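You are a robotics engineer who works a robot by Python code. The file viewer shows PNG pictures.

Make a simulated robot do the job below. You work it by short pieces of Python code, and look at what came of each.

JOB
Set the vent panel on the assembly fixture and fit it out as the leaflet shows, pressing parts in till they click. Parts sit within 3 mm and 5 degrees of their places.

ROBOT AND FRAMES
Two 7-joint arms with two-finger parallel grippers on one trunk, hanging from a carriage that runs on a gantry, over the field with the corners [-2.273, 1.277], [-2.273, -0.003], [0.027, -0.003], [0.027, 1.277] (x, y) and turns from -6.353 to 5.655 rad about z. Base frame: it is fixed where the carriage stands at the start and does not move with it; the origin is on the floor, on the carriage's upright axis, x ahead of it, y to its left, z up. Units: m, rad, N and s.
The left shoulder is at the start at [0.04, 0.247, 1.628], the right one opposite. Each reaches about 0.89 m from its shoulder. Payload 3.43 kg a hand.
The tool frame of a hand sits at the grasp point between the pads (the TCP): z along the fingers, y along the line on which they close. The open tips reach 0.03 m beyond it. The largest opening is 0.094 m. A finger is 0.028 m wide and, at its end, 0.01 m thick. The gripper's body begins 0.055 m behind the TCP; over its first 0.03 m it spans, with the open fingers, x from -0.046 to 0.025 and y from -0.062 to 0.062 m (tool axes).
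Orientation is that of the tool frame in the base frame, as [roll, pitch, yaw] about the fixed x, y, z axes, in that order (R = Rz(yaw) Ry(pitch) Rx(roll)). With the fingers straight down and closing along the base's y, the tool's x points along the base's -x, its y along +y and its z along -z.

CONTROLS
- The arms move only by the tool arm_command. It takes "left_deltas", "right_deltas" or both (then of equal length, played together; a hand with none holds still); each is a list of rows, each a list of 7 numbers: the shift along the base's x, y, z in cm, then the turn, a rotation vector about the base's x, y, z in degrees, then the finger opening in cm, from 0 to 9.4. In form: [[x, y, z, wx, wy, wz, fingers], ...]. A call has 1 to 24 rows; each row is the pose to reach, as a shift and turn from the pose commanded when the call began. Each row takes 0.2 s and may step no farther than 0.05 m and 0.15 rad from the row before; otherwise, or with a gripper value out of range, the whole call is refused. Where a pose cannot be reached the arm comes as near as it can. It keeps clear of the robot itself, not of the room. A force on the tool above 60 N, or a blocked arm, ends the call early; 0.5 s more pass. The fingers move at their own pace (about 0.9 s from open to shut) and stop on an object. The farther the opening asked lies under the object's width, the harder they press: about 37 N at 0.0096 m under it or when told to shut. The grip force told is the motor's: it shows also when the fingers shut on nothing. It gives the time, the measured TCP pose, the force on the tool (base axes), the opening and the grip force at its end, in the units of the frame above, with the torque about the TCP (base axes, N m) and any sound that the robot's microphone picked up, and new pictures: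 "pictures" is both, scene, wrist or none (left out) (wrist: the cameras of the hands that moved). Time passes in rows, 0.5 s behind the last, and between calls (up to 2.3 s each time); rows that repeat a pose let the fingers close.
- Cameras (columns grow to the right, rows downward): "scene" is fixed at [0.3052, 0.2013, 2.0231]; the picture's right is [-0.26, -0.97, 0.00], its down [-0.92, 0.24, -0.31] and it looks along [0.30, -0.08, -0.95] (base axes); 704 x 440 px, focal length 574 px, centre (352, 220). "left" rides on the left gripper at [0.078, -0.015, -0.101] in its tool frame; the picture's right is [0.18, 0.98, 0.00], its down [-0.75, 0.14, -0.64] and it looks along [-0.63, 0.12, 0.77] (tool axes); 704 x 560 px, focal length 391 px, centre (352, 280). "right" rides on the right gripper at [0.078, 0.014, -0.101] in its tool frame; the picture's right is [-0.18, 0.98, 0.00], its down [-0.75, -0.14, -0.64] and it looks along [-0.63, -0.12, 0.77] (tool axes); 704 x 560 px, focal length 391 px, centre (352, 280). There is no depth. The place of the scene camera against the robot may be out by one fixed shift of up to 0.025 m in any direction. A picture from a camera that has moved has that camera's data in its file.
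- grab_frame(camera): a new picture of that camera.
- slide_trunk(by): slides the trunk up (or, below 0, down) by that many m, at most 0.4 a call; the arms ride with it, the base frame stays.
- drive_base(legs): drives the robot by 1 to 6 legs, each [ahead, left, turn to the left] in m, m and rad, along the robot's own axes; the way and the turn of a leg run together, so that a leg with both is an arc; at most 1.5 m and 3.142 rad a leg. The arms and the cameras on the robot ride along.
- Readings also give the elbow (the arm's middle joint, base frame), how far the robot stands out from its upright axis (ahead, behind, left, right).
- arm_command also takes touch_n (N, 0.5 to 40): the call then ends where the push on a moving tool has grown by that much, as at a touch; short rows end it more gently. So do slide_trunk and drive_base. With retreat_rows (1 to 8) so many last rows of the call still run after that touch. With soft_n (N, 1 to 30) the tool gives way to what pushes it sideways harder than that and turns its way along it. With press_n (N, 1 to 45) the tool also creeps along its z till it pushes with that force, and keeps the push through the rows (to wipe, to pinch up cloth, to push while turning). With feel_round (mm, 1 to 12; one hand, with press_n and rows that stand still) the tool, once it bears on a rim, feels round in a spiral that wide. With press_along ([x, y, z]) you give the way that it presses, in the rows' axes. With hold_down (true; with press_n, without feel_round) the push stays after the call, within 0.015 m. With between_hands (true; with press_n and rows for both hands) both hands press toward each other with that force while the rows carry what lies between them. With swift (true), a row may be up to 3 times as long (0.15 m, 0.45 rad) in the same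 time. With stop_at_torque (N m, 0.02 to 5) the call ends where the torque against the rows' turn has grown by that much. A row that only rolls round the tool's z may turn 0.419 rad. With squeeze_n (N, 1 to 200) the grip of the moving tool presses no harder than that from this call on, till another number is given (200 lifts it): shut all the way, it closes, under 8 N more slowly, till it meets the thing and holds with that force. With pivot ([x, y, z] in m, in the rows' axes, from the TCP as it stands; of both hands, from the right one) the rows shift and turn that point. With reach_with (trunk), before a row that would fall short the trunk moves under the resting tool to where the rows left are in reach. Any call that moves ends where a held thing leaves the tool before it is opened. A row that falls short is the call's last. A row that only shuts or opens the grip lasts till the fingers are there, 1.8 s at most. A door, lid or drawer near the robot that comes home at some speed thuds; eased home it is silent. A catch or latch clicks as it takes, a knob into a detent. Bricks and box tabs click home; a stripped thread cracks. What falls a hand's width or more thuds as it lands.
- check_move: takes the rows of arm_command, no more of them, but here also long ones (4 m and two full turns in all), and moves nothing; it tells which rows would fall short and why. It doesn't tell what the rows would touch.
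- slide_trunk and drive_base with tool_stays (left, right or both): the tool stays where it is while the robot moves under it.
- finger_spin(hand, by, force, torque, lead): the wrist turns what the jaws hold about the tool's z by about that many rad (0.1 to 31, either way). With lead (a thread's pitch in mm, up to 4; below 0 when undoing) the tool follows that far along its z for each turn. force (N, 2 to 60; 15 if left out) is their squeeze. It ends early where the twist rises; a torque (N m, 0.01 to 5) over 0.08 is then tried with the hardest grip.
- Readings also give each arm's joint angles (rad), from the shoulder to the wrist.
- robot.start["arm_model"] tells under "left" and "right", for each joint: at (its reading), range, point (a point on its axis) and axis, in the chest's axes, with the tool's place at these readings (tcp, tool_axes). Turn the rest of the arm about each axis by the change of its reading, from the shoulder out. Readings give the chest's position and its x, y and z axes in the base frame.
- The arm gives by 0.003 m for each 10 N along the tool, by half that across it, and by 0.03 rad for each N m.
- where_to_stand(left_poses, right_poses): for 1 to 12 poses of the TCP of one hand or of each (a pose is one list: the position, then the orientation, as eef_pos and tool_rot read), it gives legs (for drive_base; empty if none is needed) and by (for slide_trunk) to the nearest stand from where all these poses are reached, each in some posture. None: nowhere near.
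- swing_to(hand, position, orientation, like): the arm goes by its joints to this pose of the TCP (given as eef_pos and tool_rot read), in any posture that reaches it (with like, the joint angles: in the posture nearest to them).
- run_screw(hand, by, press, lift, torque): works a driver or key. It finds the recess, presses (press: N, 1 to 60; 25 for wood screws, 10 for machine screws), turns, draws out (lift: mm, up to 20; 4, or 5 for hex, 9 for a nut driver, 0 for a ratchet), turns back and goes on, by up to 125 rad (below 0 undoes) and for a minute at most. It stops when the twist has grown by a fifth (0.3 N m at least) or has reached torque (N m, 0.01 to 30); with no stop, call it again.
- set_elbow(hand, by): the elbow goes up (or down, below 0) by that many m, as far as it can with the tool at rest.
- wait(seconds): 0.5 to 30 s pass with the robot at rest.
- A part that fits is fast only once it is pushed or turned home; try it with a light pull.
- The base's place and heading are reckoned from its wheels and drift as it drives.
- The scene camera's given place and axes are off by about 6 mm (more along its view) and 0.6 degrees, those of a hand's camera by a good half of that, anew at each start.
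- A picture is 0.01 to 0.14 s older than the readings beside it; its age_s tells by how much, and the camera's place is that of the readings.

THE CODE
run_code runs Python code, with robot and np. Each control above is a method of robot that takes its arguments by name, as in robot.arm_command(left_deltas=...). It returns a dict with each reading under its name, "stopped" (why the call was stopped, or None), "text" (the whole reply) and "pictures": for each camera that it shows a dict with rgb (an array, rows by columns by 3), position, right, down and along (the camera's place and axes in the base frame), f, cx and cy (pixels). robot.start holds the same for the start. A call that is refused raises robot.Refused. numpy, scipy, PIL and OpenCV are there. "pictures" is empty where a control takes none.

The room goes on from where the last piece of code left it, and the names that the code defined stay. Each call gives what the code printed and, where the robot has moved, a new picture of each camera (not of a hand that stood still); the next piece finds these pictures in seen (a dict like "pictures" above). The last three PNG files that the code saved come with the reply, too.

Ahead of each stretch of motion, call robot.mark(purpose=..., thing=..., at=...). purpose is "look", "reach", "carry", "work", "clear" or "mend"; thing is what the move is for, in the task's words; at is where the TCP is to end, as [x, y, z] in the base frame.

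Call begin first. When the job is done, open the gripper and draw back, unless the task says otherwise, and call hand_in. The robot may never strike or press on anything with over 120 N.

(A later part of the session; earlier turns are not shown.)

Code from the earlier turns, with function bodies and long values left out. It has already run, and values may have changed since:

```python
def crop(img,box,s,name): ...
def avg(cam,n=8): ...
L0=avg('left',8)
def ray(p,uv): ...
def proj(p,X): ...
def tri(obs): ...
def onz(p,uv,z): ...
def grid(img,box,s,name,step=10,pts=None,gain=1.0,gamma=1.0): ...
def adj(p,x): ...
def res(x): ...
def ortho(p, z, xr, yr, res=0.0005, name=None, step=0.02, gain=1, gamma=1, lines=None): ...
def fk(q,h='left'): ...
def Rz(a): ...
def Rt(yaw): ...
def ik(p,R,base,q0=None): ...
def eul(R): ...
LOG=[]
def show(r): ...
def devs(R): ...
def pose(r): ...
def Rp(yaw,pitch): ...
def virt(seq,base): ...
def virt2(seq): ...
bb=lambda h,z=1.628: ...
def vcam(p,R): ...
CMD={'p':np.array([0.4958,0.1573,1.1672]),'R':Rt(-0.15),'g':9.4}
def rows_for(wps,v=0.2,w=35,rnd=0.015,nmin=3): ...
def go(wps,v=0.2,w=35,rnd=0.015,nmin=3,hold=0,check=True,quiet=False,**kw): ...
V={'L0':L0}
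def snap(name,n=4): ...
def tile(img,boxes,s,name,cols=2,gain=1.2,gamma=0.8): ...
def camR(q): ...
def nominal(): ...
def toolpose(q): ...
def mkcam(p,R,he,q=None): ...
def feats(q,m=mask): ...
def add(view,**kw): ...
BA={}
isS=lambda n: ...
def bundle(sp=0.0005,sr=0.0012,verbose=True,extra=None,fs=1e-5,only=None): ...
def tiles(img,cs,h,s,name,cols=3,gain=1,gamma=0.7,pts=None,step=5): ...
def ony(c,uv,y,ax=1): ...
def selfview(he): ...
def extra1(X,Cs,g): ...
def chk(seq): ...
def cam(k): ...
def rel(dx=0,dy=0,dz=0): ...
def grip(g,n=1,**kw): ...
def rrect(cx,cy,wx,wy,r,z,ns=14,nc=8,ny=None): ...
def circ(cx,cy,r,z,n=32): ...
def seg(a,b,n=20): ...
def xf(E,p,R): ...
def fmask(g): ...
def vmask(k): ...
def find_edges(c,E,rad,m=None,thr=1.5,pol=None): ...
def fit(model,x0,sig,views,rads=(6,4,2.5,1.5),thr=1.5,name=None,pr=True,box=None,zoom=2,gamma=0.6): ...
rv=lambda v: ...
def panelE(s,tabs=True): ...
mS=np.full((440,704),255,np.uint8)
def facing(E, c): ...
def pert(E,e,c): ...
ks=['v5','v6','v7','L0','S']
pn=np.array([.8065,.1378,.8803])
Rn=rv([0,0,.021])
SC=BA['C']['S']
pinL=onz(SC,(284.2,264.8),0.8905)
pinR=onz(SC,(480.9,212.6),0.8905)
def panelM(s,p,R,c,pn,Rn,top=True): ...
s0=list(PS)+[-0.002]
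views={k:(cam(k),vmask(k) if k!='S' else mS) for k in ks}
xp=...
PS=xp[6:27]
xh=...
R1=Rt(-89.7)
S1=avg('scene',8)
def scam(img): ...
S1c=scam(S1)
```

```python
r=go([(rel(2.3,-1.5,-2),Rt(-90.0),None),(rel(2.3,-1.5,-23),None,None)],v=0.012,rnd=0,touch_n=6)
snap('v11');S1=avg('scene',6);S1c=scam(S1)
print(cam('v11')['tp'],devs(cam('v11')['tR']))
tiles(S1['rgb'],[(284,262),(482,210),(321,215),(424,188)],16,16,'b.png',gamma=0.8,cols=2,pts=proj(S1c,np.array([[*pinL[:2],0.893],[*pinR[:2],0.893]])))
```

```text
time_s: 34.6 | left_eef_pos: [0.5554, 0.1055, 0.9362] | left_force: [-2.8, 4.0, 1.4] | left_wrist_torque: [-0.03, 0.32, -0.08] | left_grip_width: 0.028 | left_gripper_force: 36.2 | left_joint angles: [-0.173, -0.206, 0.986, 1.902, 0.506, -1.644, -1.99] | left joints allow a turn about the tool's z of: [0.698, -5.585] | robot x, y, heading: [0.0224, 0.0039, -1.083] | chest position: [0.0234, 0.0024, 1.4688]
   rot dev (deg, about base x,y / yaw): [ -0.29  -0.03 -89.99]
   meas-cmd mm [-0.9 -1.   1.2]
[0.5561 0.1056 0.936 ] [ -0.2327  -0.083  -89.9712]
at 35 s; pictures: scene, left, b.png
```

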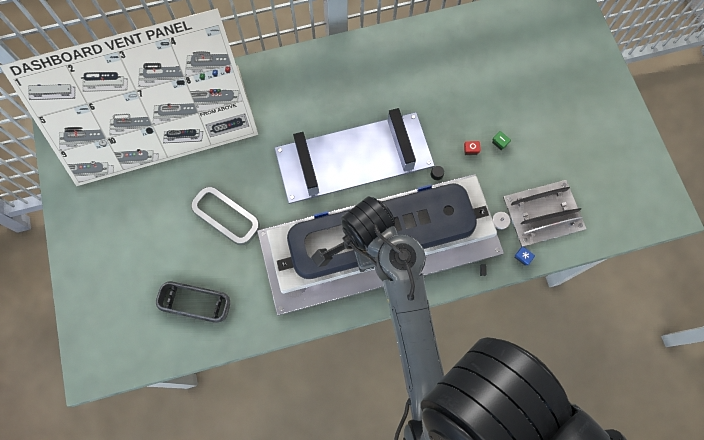

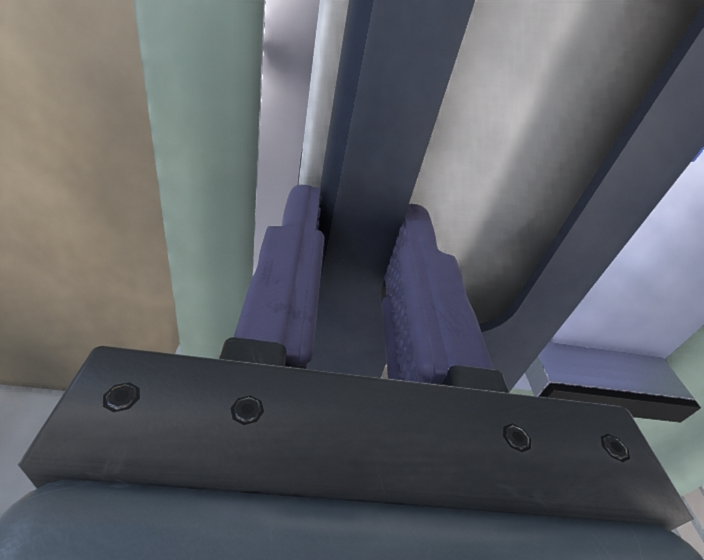

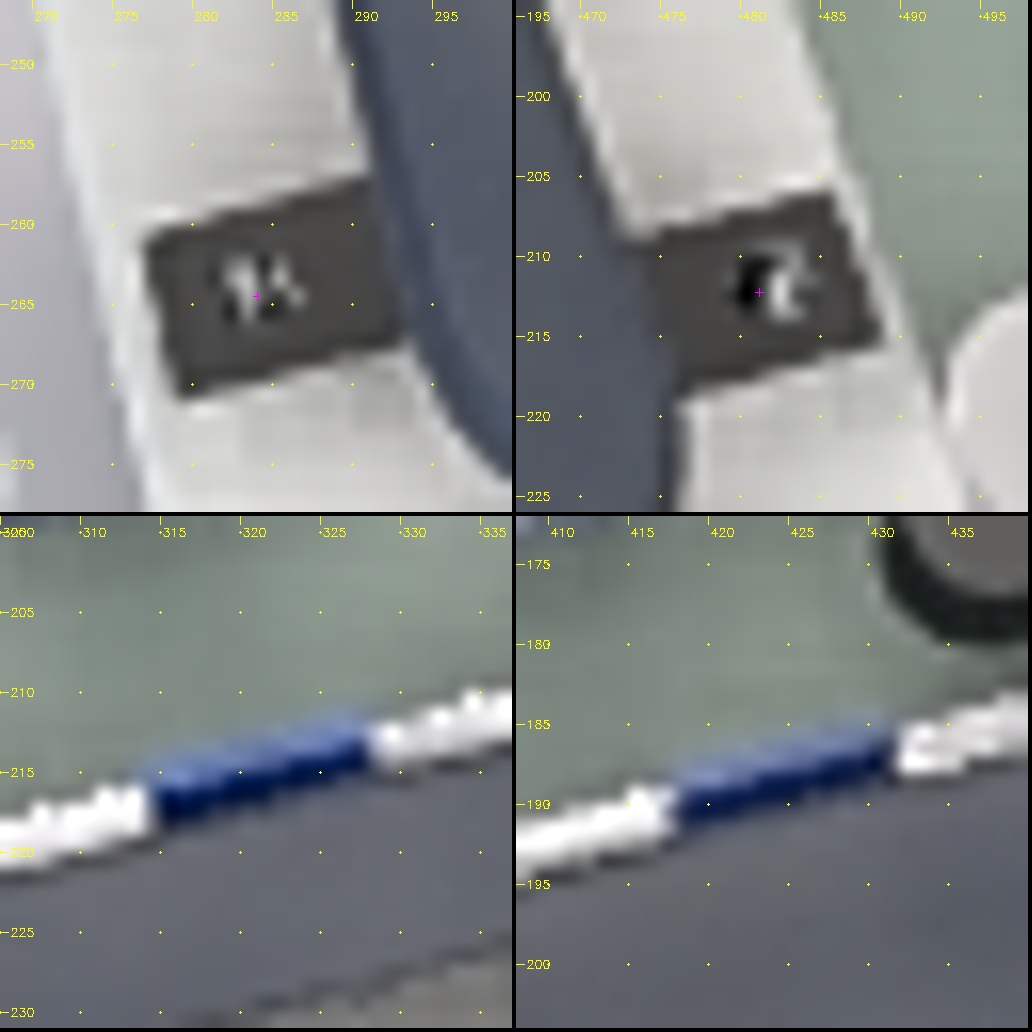

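```python
def press(N,n=8,dx=0,dy=0,**kw):
    p0=pose(LOG[-1])[0]
    r=robot.arm_command(left_deltas=[[dx/10,dy/10,0,0,0,0,CMD['g']]]*n,press_n=N,**kw);show(r)
    p=pose(r)[0];CMD['p']=np.array([CMD['p'][0]+dx/1000,CMD['p'][1]+dy/1000,p[2]]);print('   moved mm',((p-p0)*1000).round(1),r['stopped'])
    return r
robot.mark(purpose='work',thing='vent panel',at=[0.555,0.106,0.935])
r=press(18,8,dx=-0.5,dy=0.8)
snap('v12');print(cam('v12')['tp'],devs(cam('v12')['tR']))
```

```text
time_s: 36.5 | left_eef_pos: [0.5557, 0.1055, 0.936] | left_force: [-4.8, -0.9, 14.7] | left_mean force: [-4.53, -0.57, 15.88] | left_wrist_torque: [0.37, 0.58, 0.12] | left_grip_width: 0.0277 | left_gripper_force: 36.8 | left_joint angles: [-0.176, -0.201, 0.983, 1.899, 0.504, -1.653, -1.984] | left joints allow a turn about the tool's z of: [0.524, -5.585] | robot x, y, heading: [0.0224, 0.0039, -1.083] | chest position: [0.0238, 0.0024, 1.4687]
   rot dev (deg, about base x,y / yaw): [ -0.11   0.38 -89.99]
   moved mm [ 0.3  0.  -0.2] None
[0.5554 0.1062 0.9357] [ -0.1564   0.4339 -89.9945]
at 37 s; pictures: scene
```

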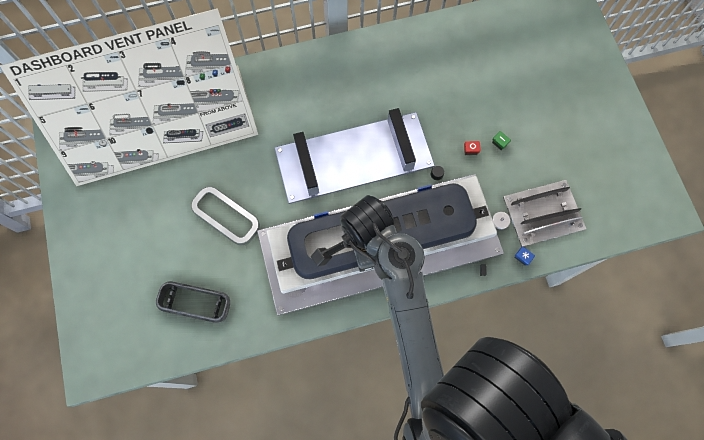

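```python
robot.mark(purpose='clear',thing='vent panel',at=[0.556,0.106,0.99])
grip(4.2)
snap('v13');print(cam('v13')['tp'])
CMD['p']=cam('v13')['tp'].copy()
robot.mark(purpose='reach',thing='vent housing',at=[0.574,0.467,0.852])
r=go([((0.557,0.108,0.975),None,4.4),((0.565,0.17,0.992),Rt(-94),6),((0.575,0.36,0.985),Rt(-108),9),((0.582,0.485,0.95),Rt(-115),9.0)],v=0.18,rnd=0.008)
snap('v14');S2=avg('scene',8)
```

```text
time_s: 38.1 | left_eef_pos: [0.5555, 0.1055, 0.9365] | left_force: [0.0, 0.0, 0.5] | left_mean force: [0.05, 0.11, -0.65] | left_wrist_torque: [0.02, 0.0, -0.04] | left_grip_width: 0.042 | left_gripper_force: 0.2 | left_joint angles: [-0.18, -0.194, 0.977, 1.897, 0.501, -1.663, -1.976] | left joints allow a turn about the tool's z of: [0.698, -5.585] | robot x, y, heading: [0.0224, 0.0039, -1.083] | chest position: [0.0237, 0.0023, 1.4687]
   rot dev (deg, about base x,y / yaw): [  0.     0.95 -90.05]
[0.5557 0.1064 0.9359]
time_s: 41.3 | left_eef_pos: [0.5816, 0.4853, 0.9442] | left_force: [0.9, -0.5, -0.1] | left_wrist_torque: [-0.01, 0.03, 0.02] | left_grip_width: 0.0913 | left_gripper_force: 0.0 | left_joint angles: [-0.18, 0.351, 2.059, 1.173, -0.304, -1.564, -2.642] | left joints allow a turn about the tool's z of: [2.094, -6.283] | robot x, y, heading: [0.0224, 0.0039, -1.083] | chest position: [0.0237, 0.0021, 1.4681]
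   rot dev (deg, about base x,y / yaw): [  -0.06   -0.13 -114.74]
   meas-cmd mm [-0.4  0.3 -5.8]
at 41 s; pictures: scene, left
```

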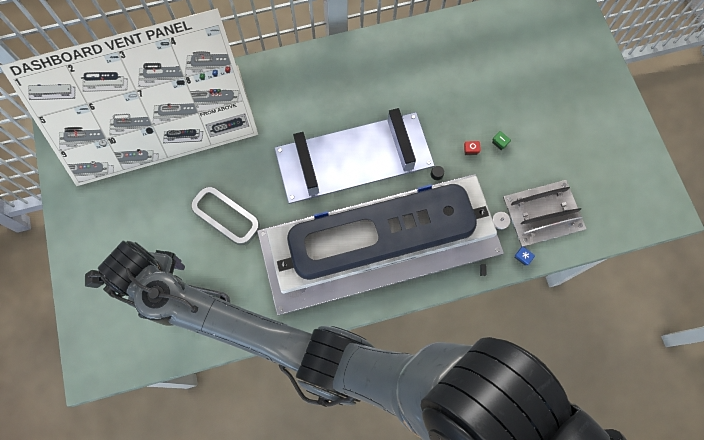

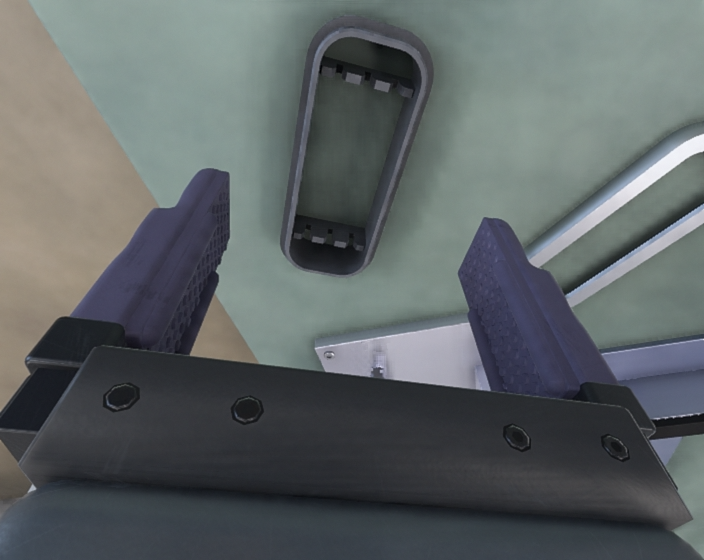

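```python
CMD['p']=CMD['p']+np.array([0,0,-0.005])
grid(V['v14']['rgb'],(265,5,455,290),4.5,'a.png',gamma=0.6)
grid(L0['rgb'],(525,115,650,235),9,'b.png',gamma=0.55)
grid(V['v14']['rgb'],(300,110,704,390),3.6,'c.png',gamma=0.9,step=20)
```

```text
at 41 s; pictures: a.png, b.png, c.png
```

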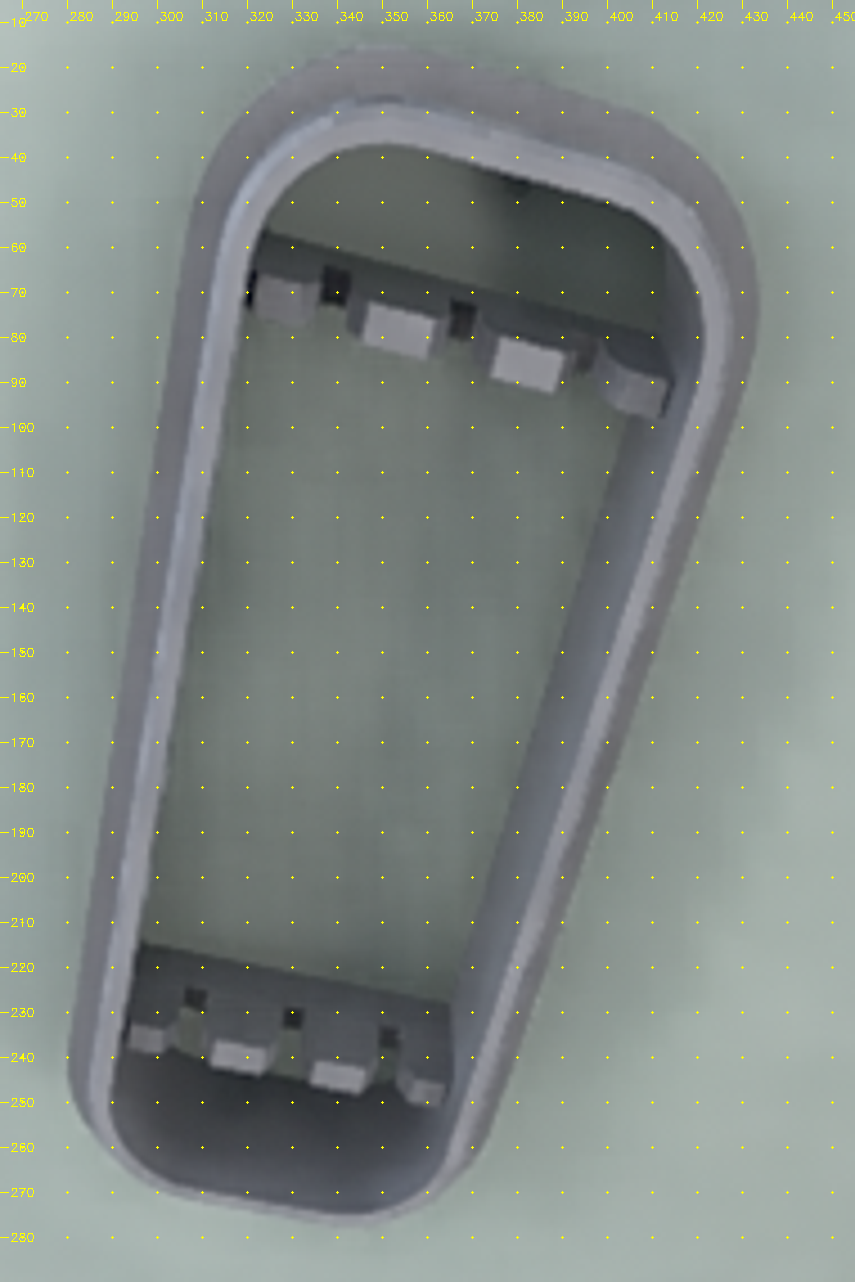

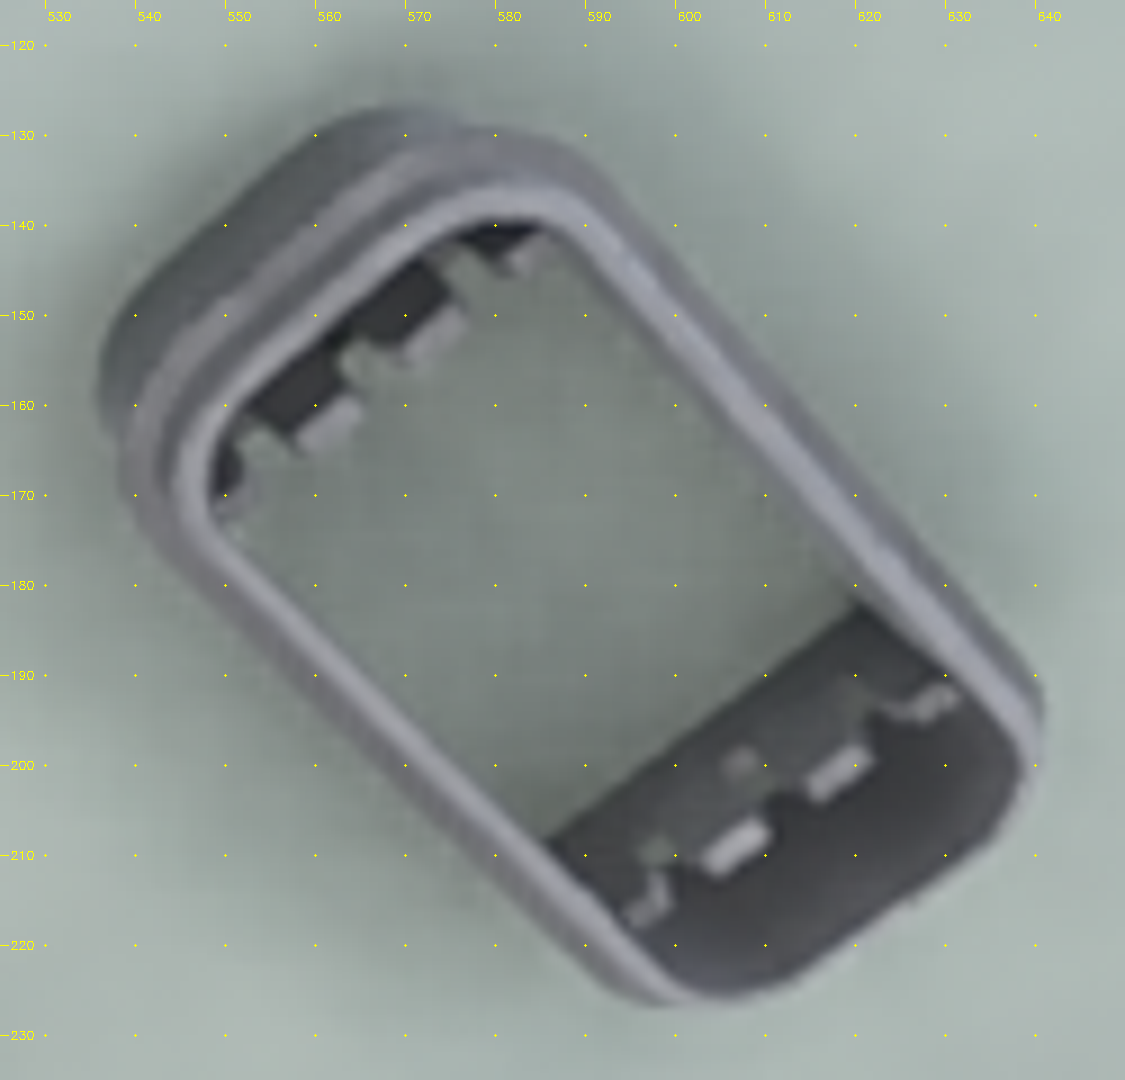

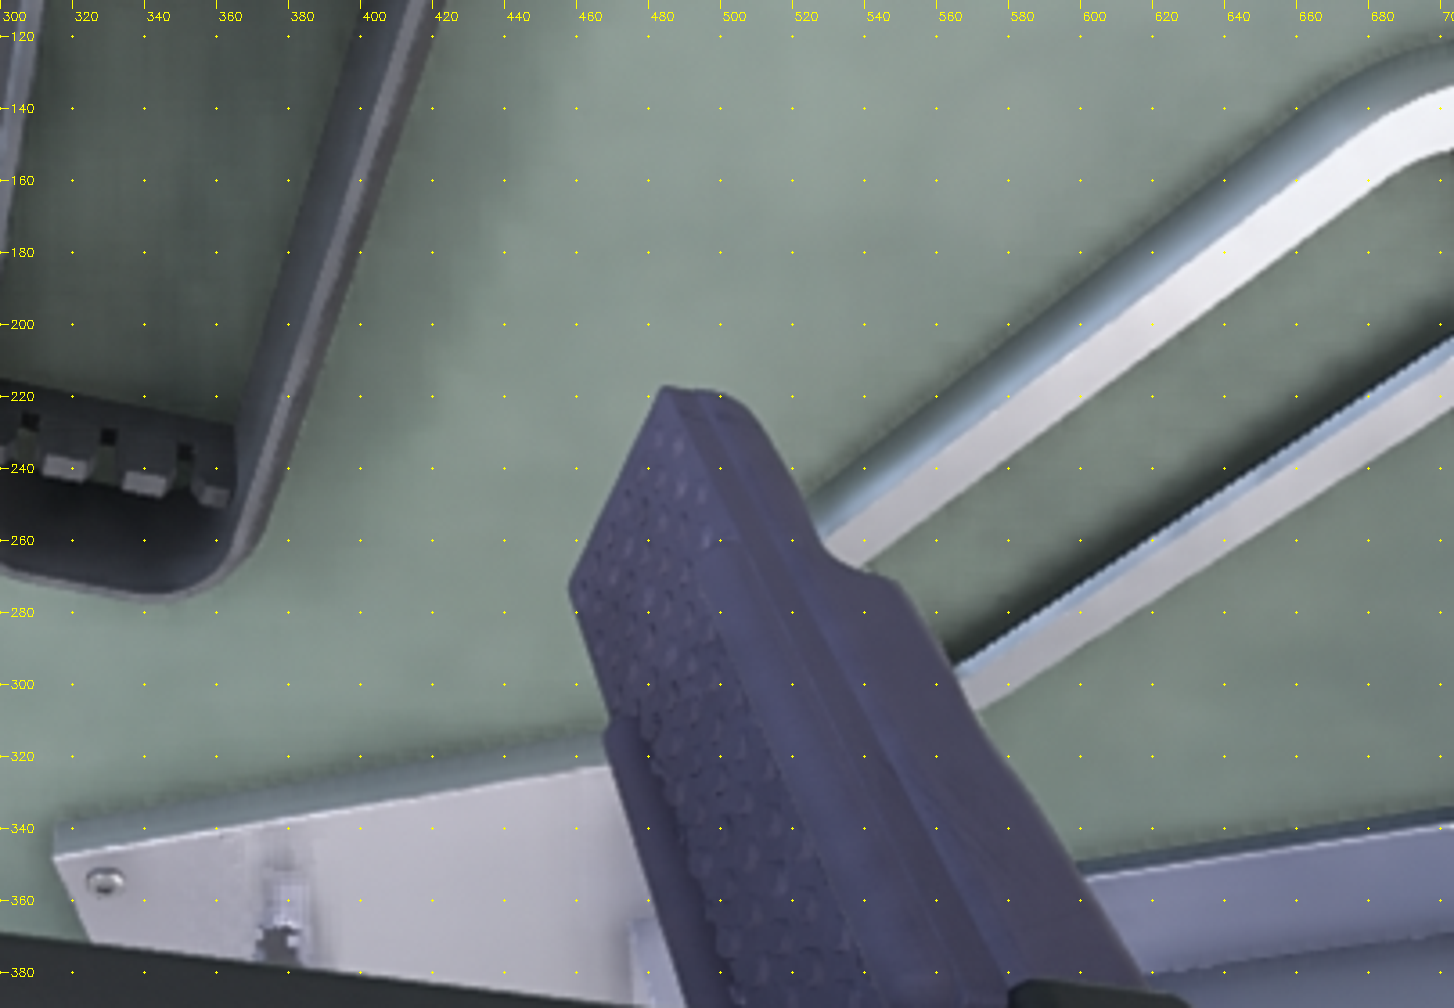

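```python
add('v14',tA=(353.5,78.5),tB=(382.3,86.3),tC=(318,239.7),tD=(340.3,244.2),basecorner=(315,348.3),basescrew=(329.2,355.3))
add('L0',tB=(606.7,209),tA=(618,200.6),tD=(561.3,162),tC=(573,152.2))
add('S',tB=(171,293.2),tA=(168.8,300.2),tD=(217.5,303.5))
bundle(extra=extra1,only=['v14'])
X=BA['X'];cen=(X['tA']+X['tB']+X['tC']+X['tD'])/4;ax=(X['tA']+X['tB']-X['tC']-X['tD'])/2;yw=np.arctan2(-ax[0],ax[1]);print(cen,np.linalg.norm(ax),np.degrees(yw),np.linalg.norm(X['tA']-X['tB']))
# housing frame: origin at rim top centre. shape: inW,inL,inR,wall,flange width,flange z,tooth y,tooth z,pitch,toothW,toothT,bottom z
def housM(s,p,R,teeth=True,bottom=False):
    E=[rrect(0,0,s[0],s[1],s[2],0,6,8,30),rrect(0,0,s[0]+2*s[3],s[1]+2*s[3],s[2]+s[3],0,6,8,30),rrect(0,0,s[0]+2*s[4],s[1]+2*s[4],s[2]+s[4],s[5],6,8,30)]
    if teeth:E+=[rrect(a*s[8]/2,b*s[6],s[9],s[10],0.0008,s[7],4,0,2) for a in(-1,1) for b in(-1,1)]
    if bottom:E+=[seg((s[0]/2,-.04,s[11]),(s[0]/2,.035,s[11]),20),seg((-.02,-s[6]+s[10]/2,s[11]),(.02,-s[6]+s[10]/2,s[11]),14)]
    return xf(np.vstack(E),p,R)
h0=[.050,.138,.0155,.003,.0065,-.005,np.linalg.norm(ax)/2,-.010,.0145,.008,.005,-.028]
ks=['v14','L0','S'];views={k:(cam(k),vmask(k) if k!='S' else mS) for k in ks}
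xH=fit(lambda x,k,c:pert(housM(x[4:16],x[:3],rv([0,0,x[3]]),k!='S',k=='v14'),x[16+6*ks.index(k):22+6*ks.index(k)],c),[cen[0],cen[1],cen[2]+.010,yw]+h0+[0]*18,[.003]*3+[.02]+[.003]*12+([.0004]*3+[.001]*3)*3,views,rads=(4,3,2,1.5,1.2),name='a.png')
```

```text
prior 23.8 / 70 he [ 0.2 -1.2  5.5 -0.4  0.7 -4.6  0. ] sd [0.5 0.2 0.5 1.  1.5 1.4 0. ] drift [ 0.2 -0.6  0.7] S [ -5.    8.  -13.3  -3.7  12.4  -9.6]
L0 [-0.  -0.   0.1 -0.2 -0.4  0.3] n 24 med 0.08
v1 [-0.  -0.  -0.2 -0.7  0.3  0. ] n 24 med 0.14
v2 [-0.  -0.   0.2  0.1 -0.2  0.5] n 23 med 0.12
v3 [-0.2  0.5 -0.3  0.9  0.8  0.2] n 26 med 0.12
v4 [ 0.1 -0.5  0.2 -0.4 -0.3 -0.6] n 38 med 0.1
v5 [ 0.1 -0.   0.1 -0.1 -0.2  0.2] n 30 med 0.11
v6 [ 0.2  0.1  0.  -0.  -0.1  0.1] n 2 med 0.13
v14 [-0.2  0.1 -0.   0.1  0.2 -0.2] n 6 med 0.05
basecorner   [0.5027 0.3065 0.8093] {'L0': 0.2, 'S': 0.3, 'v14': 0.1}
basescrew    [0.5132 0.296  0.811 ] {'L0': 0.3, 'S': 0.5, 'v14': 0.1}
tA           [0.5894 0.5151 0.8229] {'v14': 0.0, 'L0': 0.0, 'S': 0.1}
tB           [0.6028 0.5081 0.8231] {'v14': 0.0, 'L0': 0.1, 'S': 0.1}
tC           [0.5434 0.4261 0.8226] {'v14': 0.0, 'L0': 0.1}
tD           [0.5567 0.419  0.8226] {'v14': 0.1, 'L0': 0.0, 'S': 0.3}
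[0.5731 0.4671 0.8228] 0.1002811995054317 -27.337989931286934 0.015069140313662745
  v14 n 364 med|r| 0.12;  L0 n 342 med|r| 0.16;  S n 295 med|r| 0.16;
 x [ 573.1  467.4  832.4 -477.9   49.6  137.5   15.     3.3    7.3   -8.5   50.    -8.9   15.     7.5    4.4  -32.     0.1   -0.     0.1    0.2    0.1    0.3
   -0.     0.1   -0.2   -0.2    0.    -0.1   -0.1   -0.     0.    -0.1    0.4    0.1] 
 sd [0.36 0.36 0.55 0.91 0.1  0.22 0.18 0.05 0.05 0.22 0.09 0.18 0.17 0.17 0.12 0.29 0.35 0.37 0.36 0.96 0.93 0.83 0.35 0.37 0.36 0.73 0.81 0.79 0.38 0.38 0.4
 0.45 0.45 0.91]
at 41 s; pictures: a.png
```

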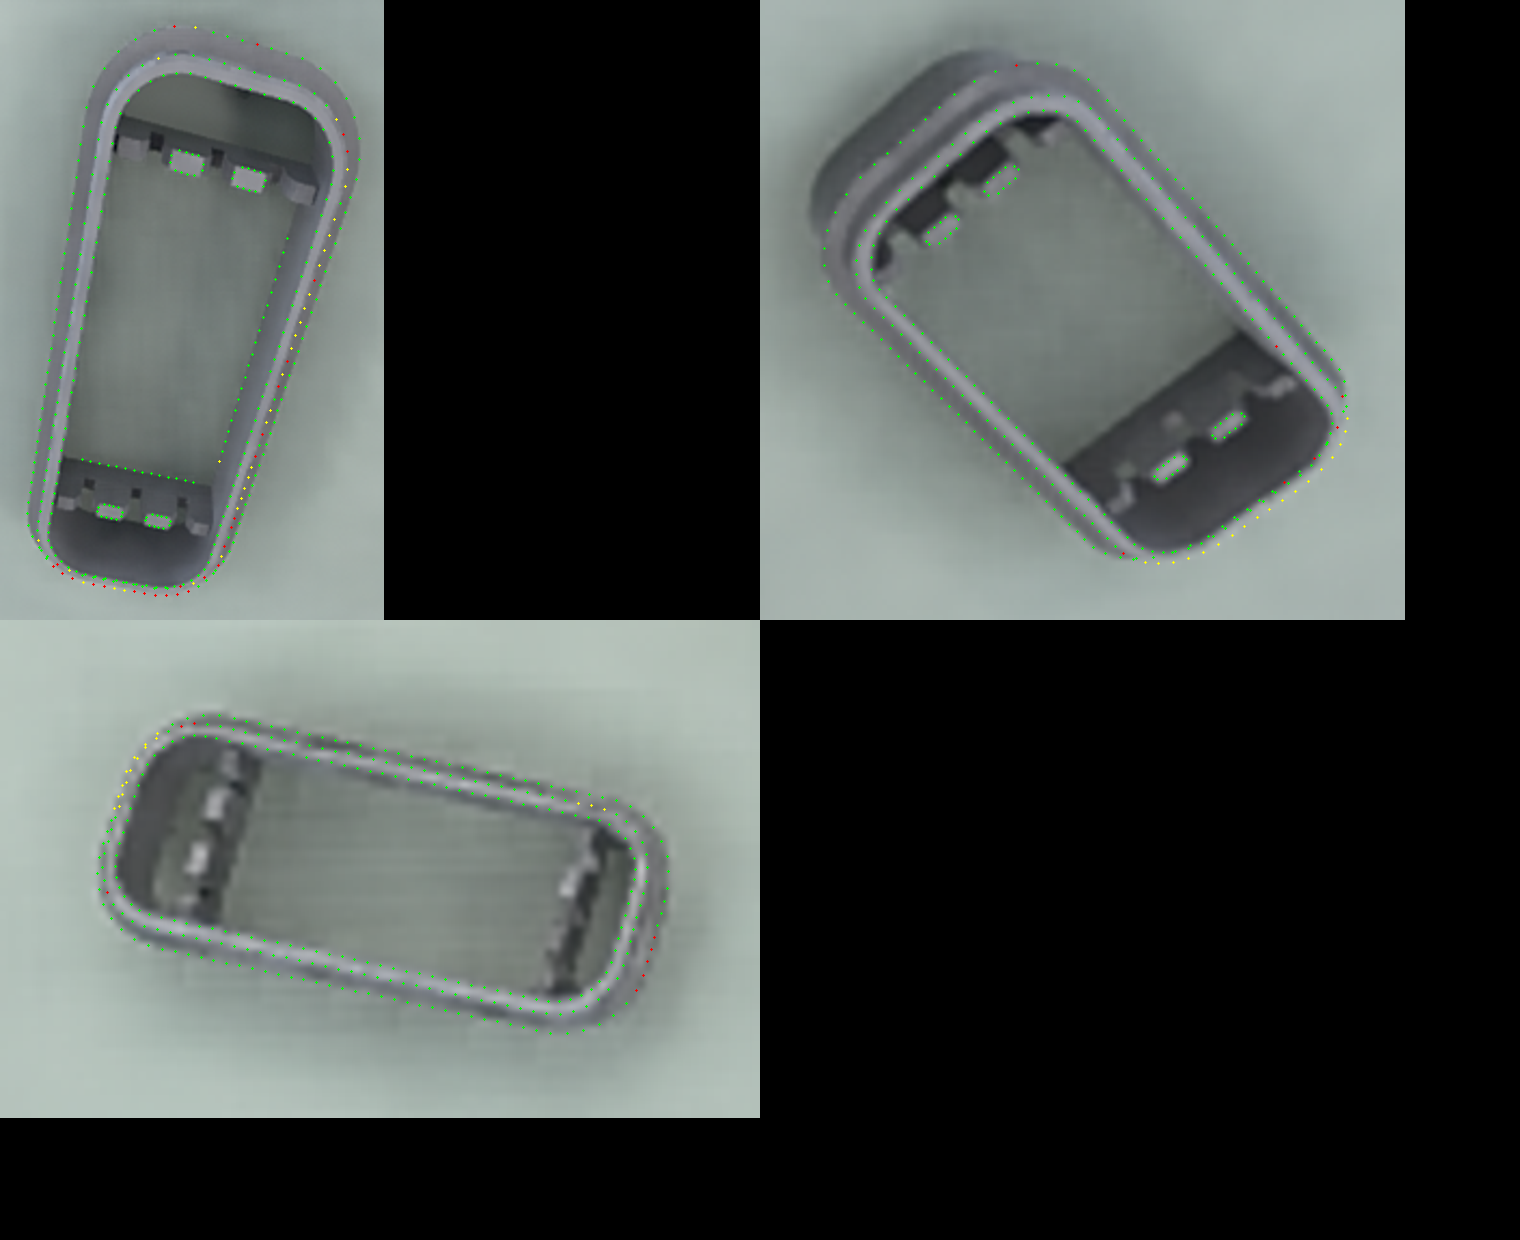

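```python
HS=xH[4:16]
def aim(p,k):
    """commanded position that brings the measured TCP of view k to p"""
    return CMD['p']+np.array(p)-cam(k)['tp']
print(cam('v14')['tp'],devs(cam('v14')['tR']))
t=aim([xH[0],xH[1],0.8564],'v14')
r=go([(t+[0,0,0.035],Rt(-117.5),7.6),(t,None,7.2)],v=0.09,rnd=0.006)
snap('v15');print(cam('v15')['tp'],devs(cam('v15')['tR']))
def intool(k,p,R):
    c=cam(k);return c['tR'].T@(p-c['tp']),c['tR'].T@R
x=fit(lambda x,k,c:housM(HS,x[:3],rv(x[3:5].tolist()+[0])@rv([0,0,x[5]]),True,True),[*xH[:3],0,0,xH[3]],[.002]*3+[.004,.004,.01],{'v15':(cam('v15'),vmask('v15'))},rads=(6,4,2,1.5),name='a.png')
print(intool('v15',x[:3],np.eye(3))[0]*1000)
```

```text
[0.5817 0.4852 0.9436] [  -0.0678   -0.1458 -114.8035]
time_s: 43.3 | left_eef_pos: [0.573, 0.4664, 0.8577] | left_force: [0.3, 0.4, 0.0] | left_wrist_torque: [-0.01, -0.01, -0.01] | left_grip_width: 0.0721 | left_gripper_force: 0.1 | left_joint angles: [-0.22, 0.333, 1.979, 0.932, -0.295, -1.314, -2.634] | left joints allow a turn about the tool's z of: [4.189, -6.283] | robot x, y, heading: [0.0224, 0.0039, -1.083] | chest position: [0.0237, 0.0023, 1.4681]
   rot dev (deg, about base x,y / yaw): [  -0.09   -0.05 -117.38]
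   meas-cmd mm [-0.4 -0.8 -0.1]
[0.5727 0.4675 0.8577] [  -0.0597   -0.0898 -117.3678]
  v15 n 339 med|r| 0.2;
 x [ 574.1  467.2  832.8    5.     0.4 -479.8] 
 sd [0.03 0.03 0.08 1.62 1.95 0.55]
[ 0.4101  1.2725 24.837 ]
at 43 s; pictures: scene, left, a.png
```

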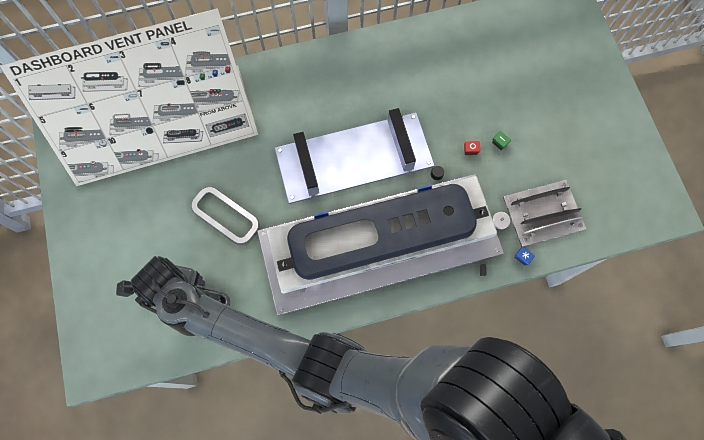

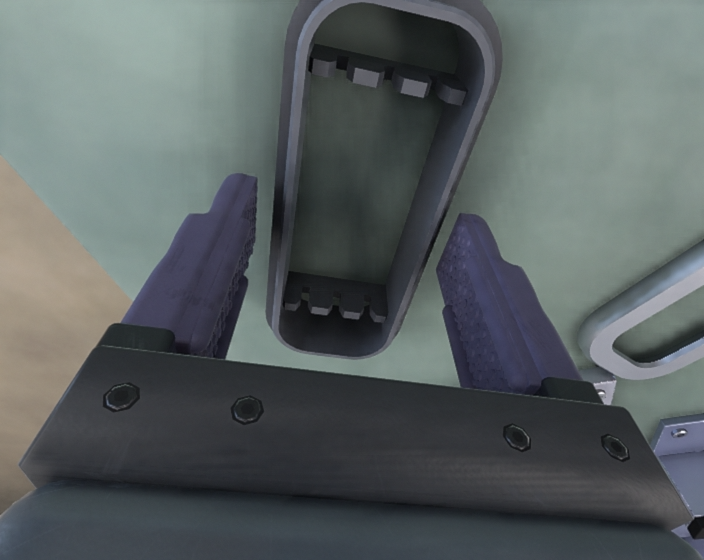

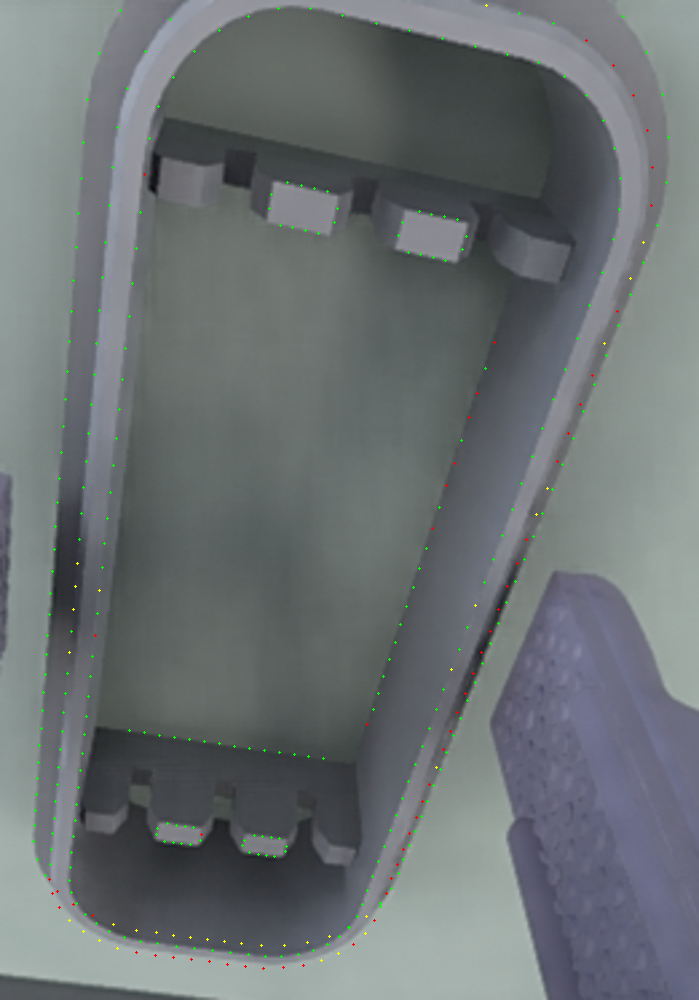

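```python
grip(0)
snap('v16')
def housM(s,p,R,teeth=True,bottom=False,c=None,ref=None):
    Fl=rrect(0,0,s[0]+2*s[4],s[1]+2*s[4],s[2]+s[4],s[5],6,8,30)
    if c is not None:
        Fn=xf(rrect(0,0,.064,.152,.022,-.008,6,8,30),*ref);n=np.c_[Fn[:,4],-Fn[:,3]];d=Fn[:,:3]-c['position']
        Fl=Fl[(d[:,:2]*n).sum(1)/-d[:,2]<0.3]
    E=[rrect(0,0,s[0],s[1],s[2],0,6,8,30),rrect(0,0,s[0]+2*s[3],s[1]+2*s[3],s[2]+s[3],0,6,8,30),Fl]
    if teeth:E+=[rrect(a*s[8]/2,b*s[6],s[9],s[10],0.0008,s[7],4,0,2) for a in(-1,1) for b in(-1,1)]
    if bottom:E+=[seg((s[0]/2,-.04,s[11]),(s[0]/2,.03,s[11]),20),seg((-.02,-s[6]+s[10]/2,s[11]),(.02,-s[6]+s[10]/2,s[11]),14)]
    return xf(np.vstack(E),p,R)
ks=['v14','v15','L0'];views={k:(cam(k),vmask(k)) for k in ks};ref=(xH[:3],rv([0,0,xH[3]]))
h0=[.050,.138,.015,.003,.007,-.0085,.05,-.010,.015,.0075,.0045,-.033]
xH2=fit(lambda x,k,c:pert(housM(x[4:16],x[:3],rv([0,0,x[3]]),True,k!='L0',c,ref),x[16+6*ks.index(k):22+6*ks.index(k)],c),[.5735,.4672,.8332,-.479]+h0+[0]*18,[.003]*3+[.02]+[.003]*12+([.0005]*3+[.0012]*3)*3,views,rads=(3,2,1.5,1.2),name='a.png')
s0=list(PS);pn=np.array([.5975,.1418,.917]);Rn=np.eye(3)
ks=['v13','S'];views={'v13':(cam('v13'),vmask('v13')),'S':(scam(S2),mS)}
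xP=fit(lambda x,k,c:pert(panelM(PS,x[:3],rv(x[3:6]),c,pn,Rn,k!='S'),x[6+6*ks.index(k):12+6*ks.index(k)],c),list(pn)+[0]*15,[.003]*3+[.002,.002,.01]+([.0005]*3+[.0012]*3)*2,views,rads=(8,5,2.5,1.5),name='b.png')
```

```text
time_s: 44.5 | left_eef_pos: [0.5728, 0.4663, 0.8576] | left_force: [1.0, -0.1, 0.1] | left_mean force: [-0.03, -0.11, 0.02] | left_wrist_torque: [0.04, 0.0, 0.0] | left_grip_width: 0.0547 | left_gripper_force: 37.1 | left_joint angles: [-0.22, 0.333, 1.979, 0.934, -0.295, -1.314, -2.634] | left joints allow a turn about the tool's z of: [4.189, -6.283] | robot x, y, heading: [0.0224, 0.0039, -1.083] | chest position: [0.0237, 0.0023, 1.4681]
   rot dev (deg, about base x,y / yaw): [  -0.09   -0.05 -117.38]
  v14 n 353 med|r| 0.13;  v15 n 273 med|r| 0.15;  L0 n 322 med|r| 0.16;
 x [ 573.5  467.3  832.6 -478.5   49.7  137.5   15.     3.1    7.2   -8.2   49.9   -8.8   15.     7.5    4.2  -32.    -0.3    0.1    0.1    0.4    0.6    0.6
    0.5   -0.1    0.1    0.6   -0.2   -0.5   -0.2   -0.    -0.2   -0.3    0.4    0.3] 
 sd [0.34 0.34 0.49 0.83 0.1  0.25 0.12 0.03 0.04 0.27 0.09 0.11 0.11 0.11 0.07 0.16 0.36 0.37 0.35 1.05 1.06 0.87 0.35 0.35 0.37 1.04 1.09 0.85 0.43 0.47 0.45
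 0.84 0.94 0.89]
  v13 n 181 med|r| 0.09;  S n 464 med|r| 0.28;
 x [598.8 141.6 914.5   2.1   1.   -0.9   0.3  -0.   -0.3   1.2   0.6  -1.2  -0.3   0.    0.2  -0.4   0.9   1.2] 
 sd [0.48 0.52 0.48 1.37 1.55 1.08 0.47 0.47 0.46 1.06 1.11 0.98 0.47 0.47 0.47 0.6  0.57 0.94]
at 45 s; pictures: scene, left, a.png, b.png
```

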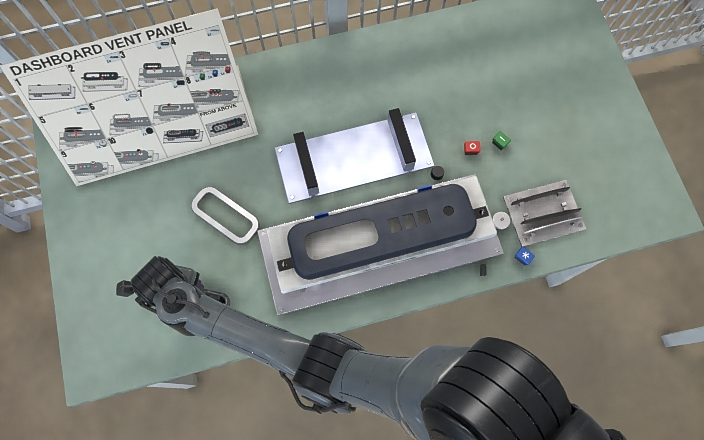

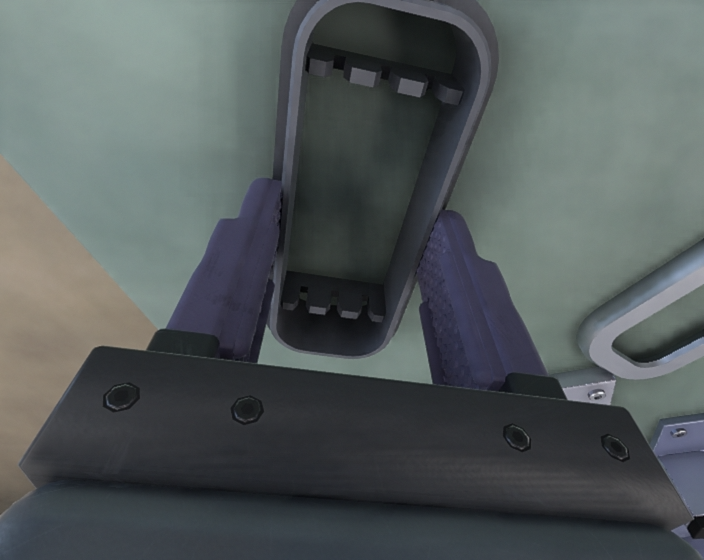

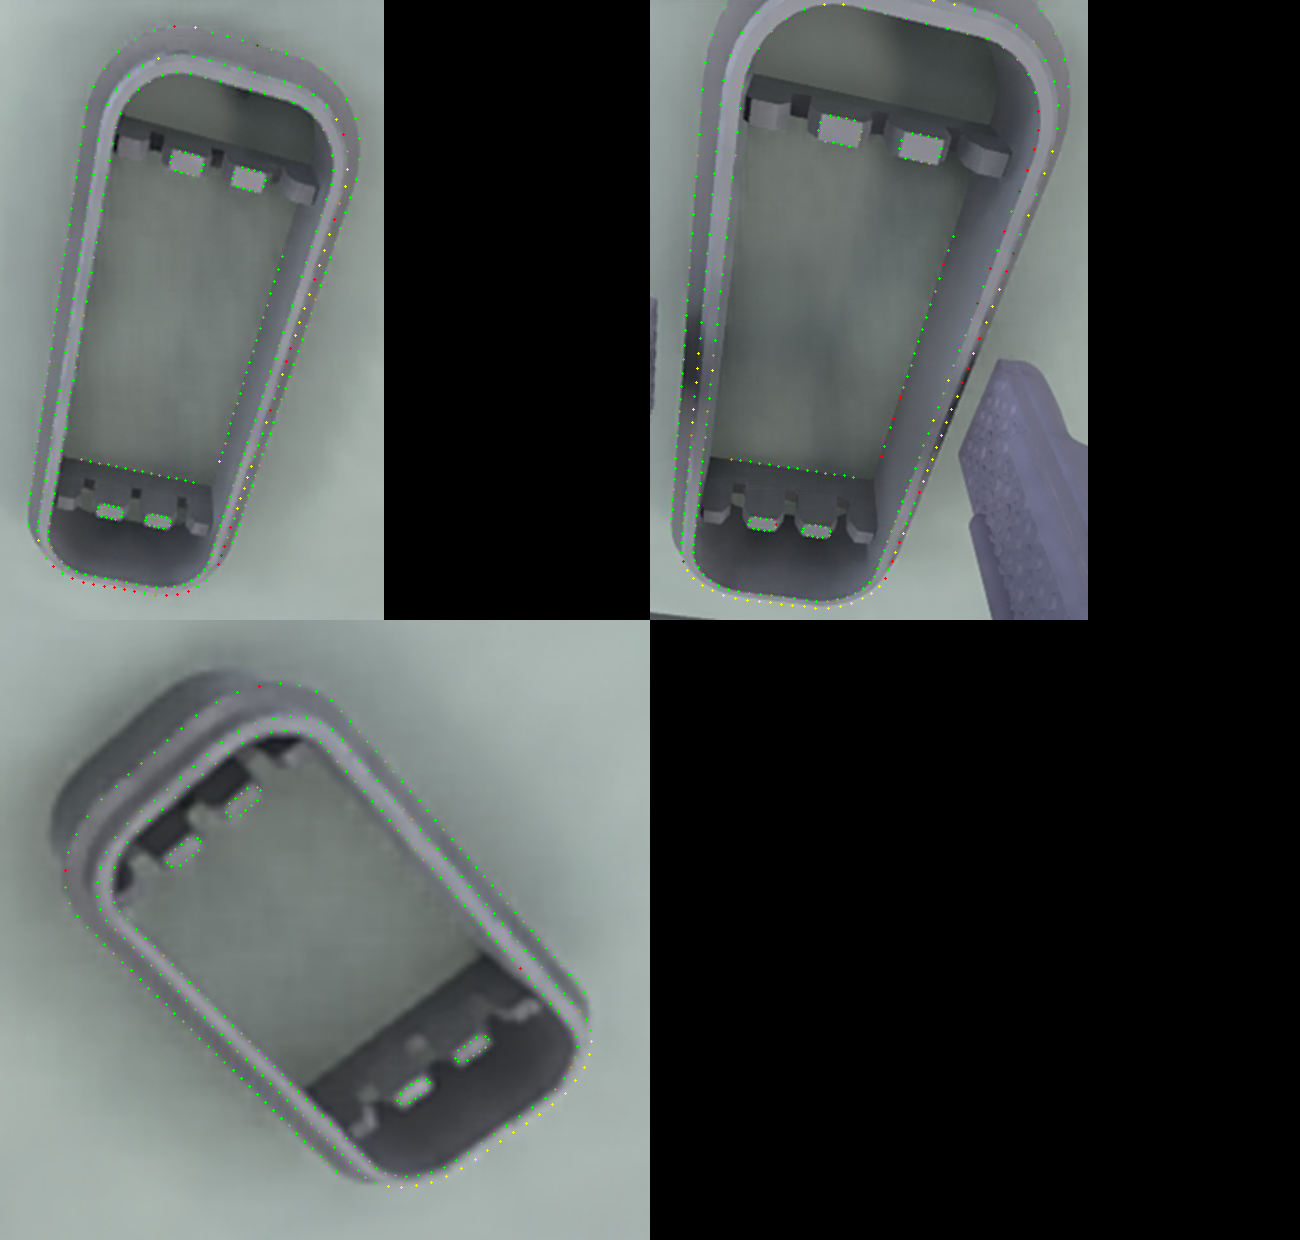

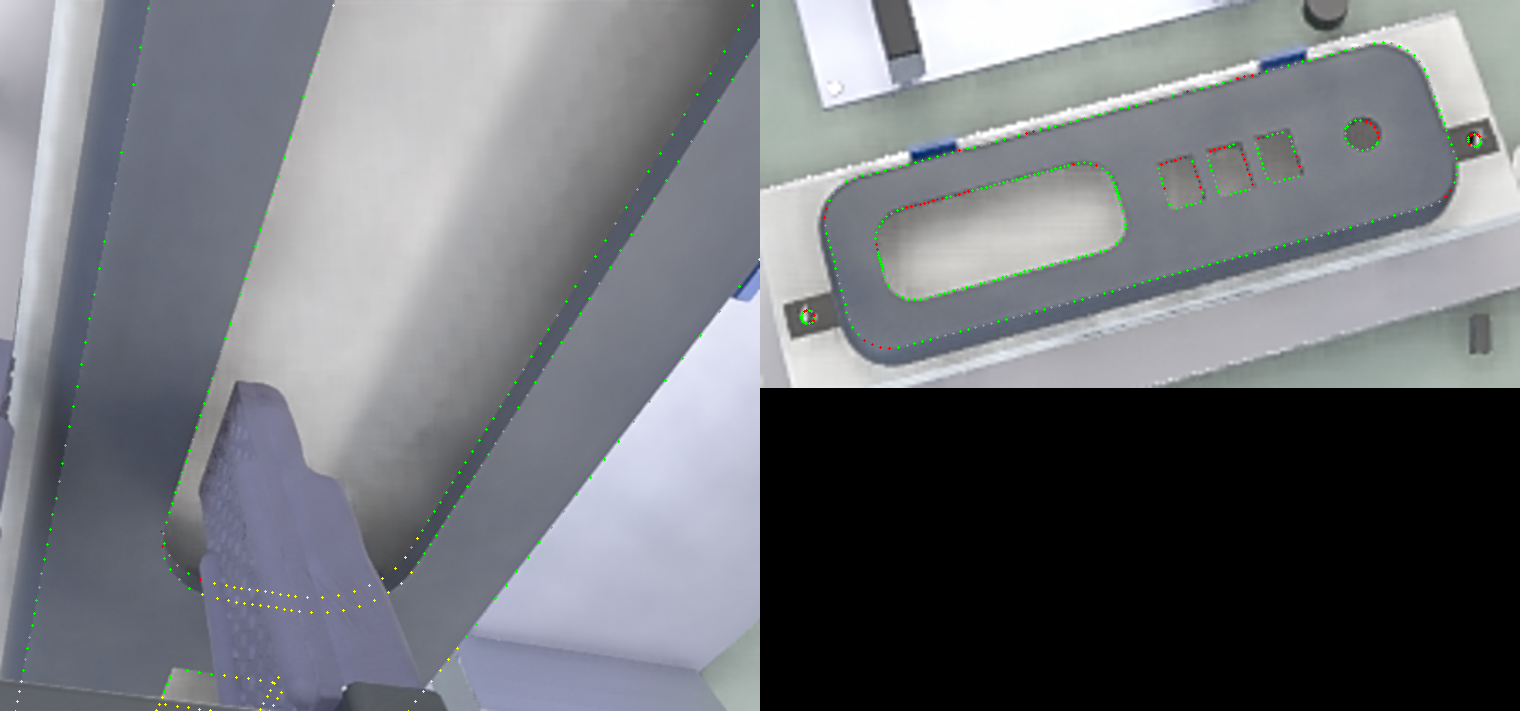

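```python
HS=xH2[4:16]
robot.mark(purpose='carry',thing='vent housing',at=[0.598,0.142,0.951])
r=go([((0.575,0.462,0.93),None,None),((0.585,0.38,0.995),Rt(-108),None),((0.598,0.15,1.0),Rt(-90),None),((0.5985,0.142,0.980),Rt(-90),None)],v=0.16,rnd=0.008)
snap('v17');print(cam('v17')['tp'],devs(cam('v17')['tR']))
def tcam(k): return mkcam(np.zeros(3),Rt(-90),BA['he'],V[k])   # camera in a frame at the TCP, axes like base at yaw -90
ref=(np.array([0,0,-.025]),np.eye(3))
xh=fit(lambda x,k,c:housM(HS,x[:3],rv(x[3:6]),True,True,c,ref),[0,0.0004,-.025,0,0,0],[.002]*3+[.02]*3,{'v17':(tcam('v17'),vmask('v17'))},rads=(4,2,1.5),name='a.png')
```

```text
time_s: 48.3 | left_eef_pos: [0.5977, 0.1414, 0.9812] | left_force: [0.3, 0.3, -0.7] | left_wrist_torque: [0.02, 0.01, 0.01] | left_grip_width: 0.0547 | left_gripper_force: 36.8 | left_joint angles: [0.007, -0.145, 1.335, 1.909, -0.187, -1.772, -1.641] | left joints allow a turn about the tool's z of: [1.92, -1.396] | robot x, y, heading: [0.0224, 0.0039, -1.083] | chest position: [0.0237, 0.0023, 1.4681]
   rot dev (deg, about base x,y / yaw): [ -0.23  -0.38 -89.99]
   meas-cmd mm [-0.8 -0.6  1.2]
[0.5983 0.1423 0.9799] [ -0.1438  -0.3214 -89.9997]
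  v17 n 247 med|r| 0.25;
 x [  0.2   0.4 -25.2   4.4   8.2  -2.9] 
 sd [0.04 0.03 0.09 1.37 2.89 0.67]
at 48 s; pictures: scene, left, a.png
```

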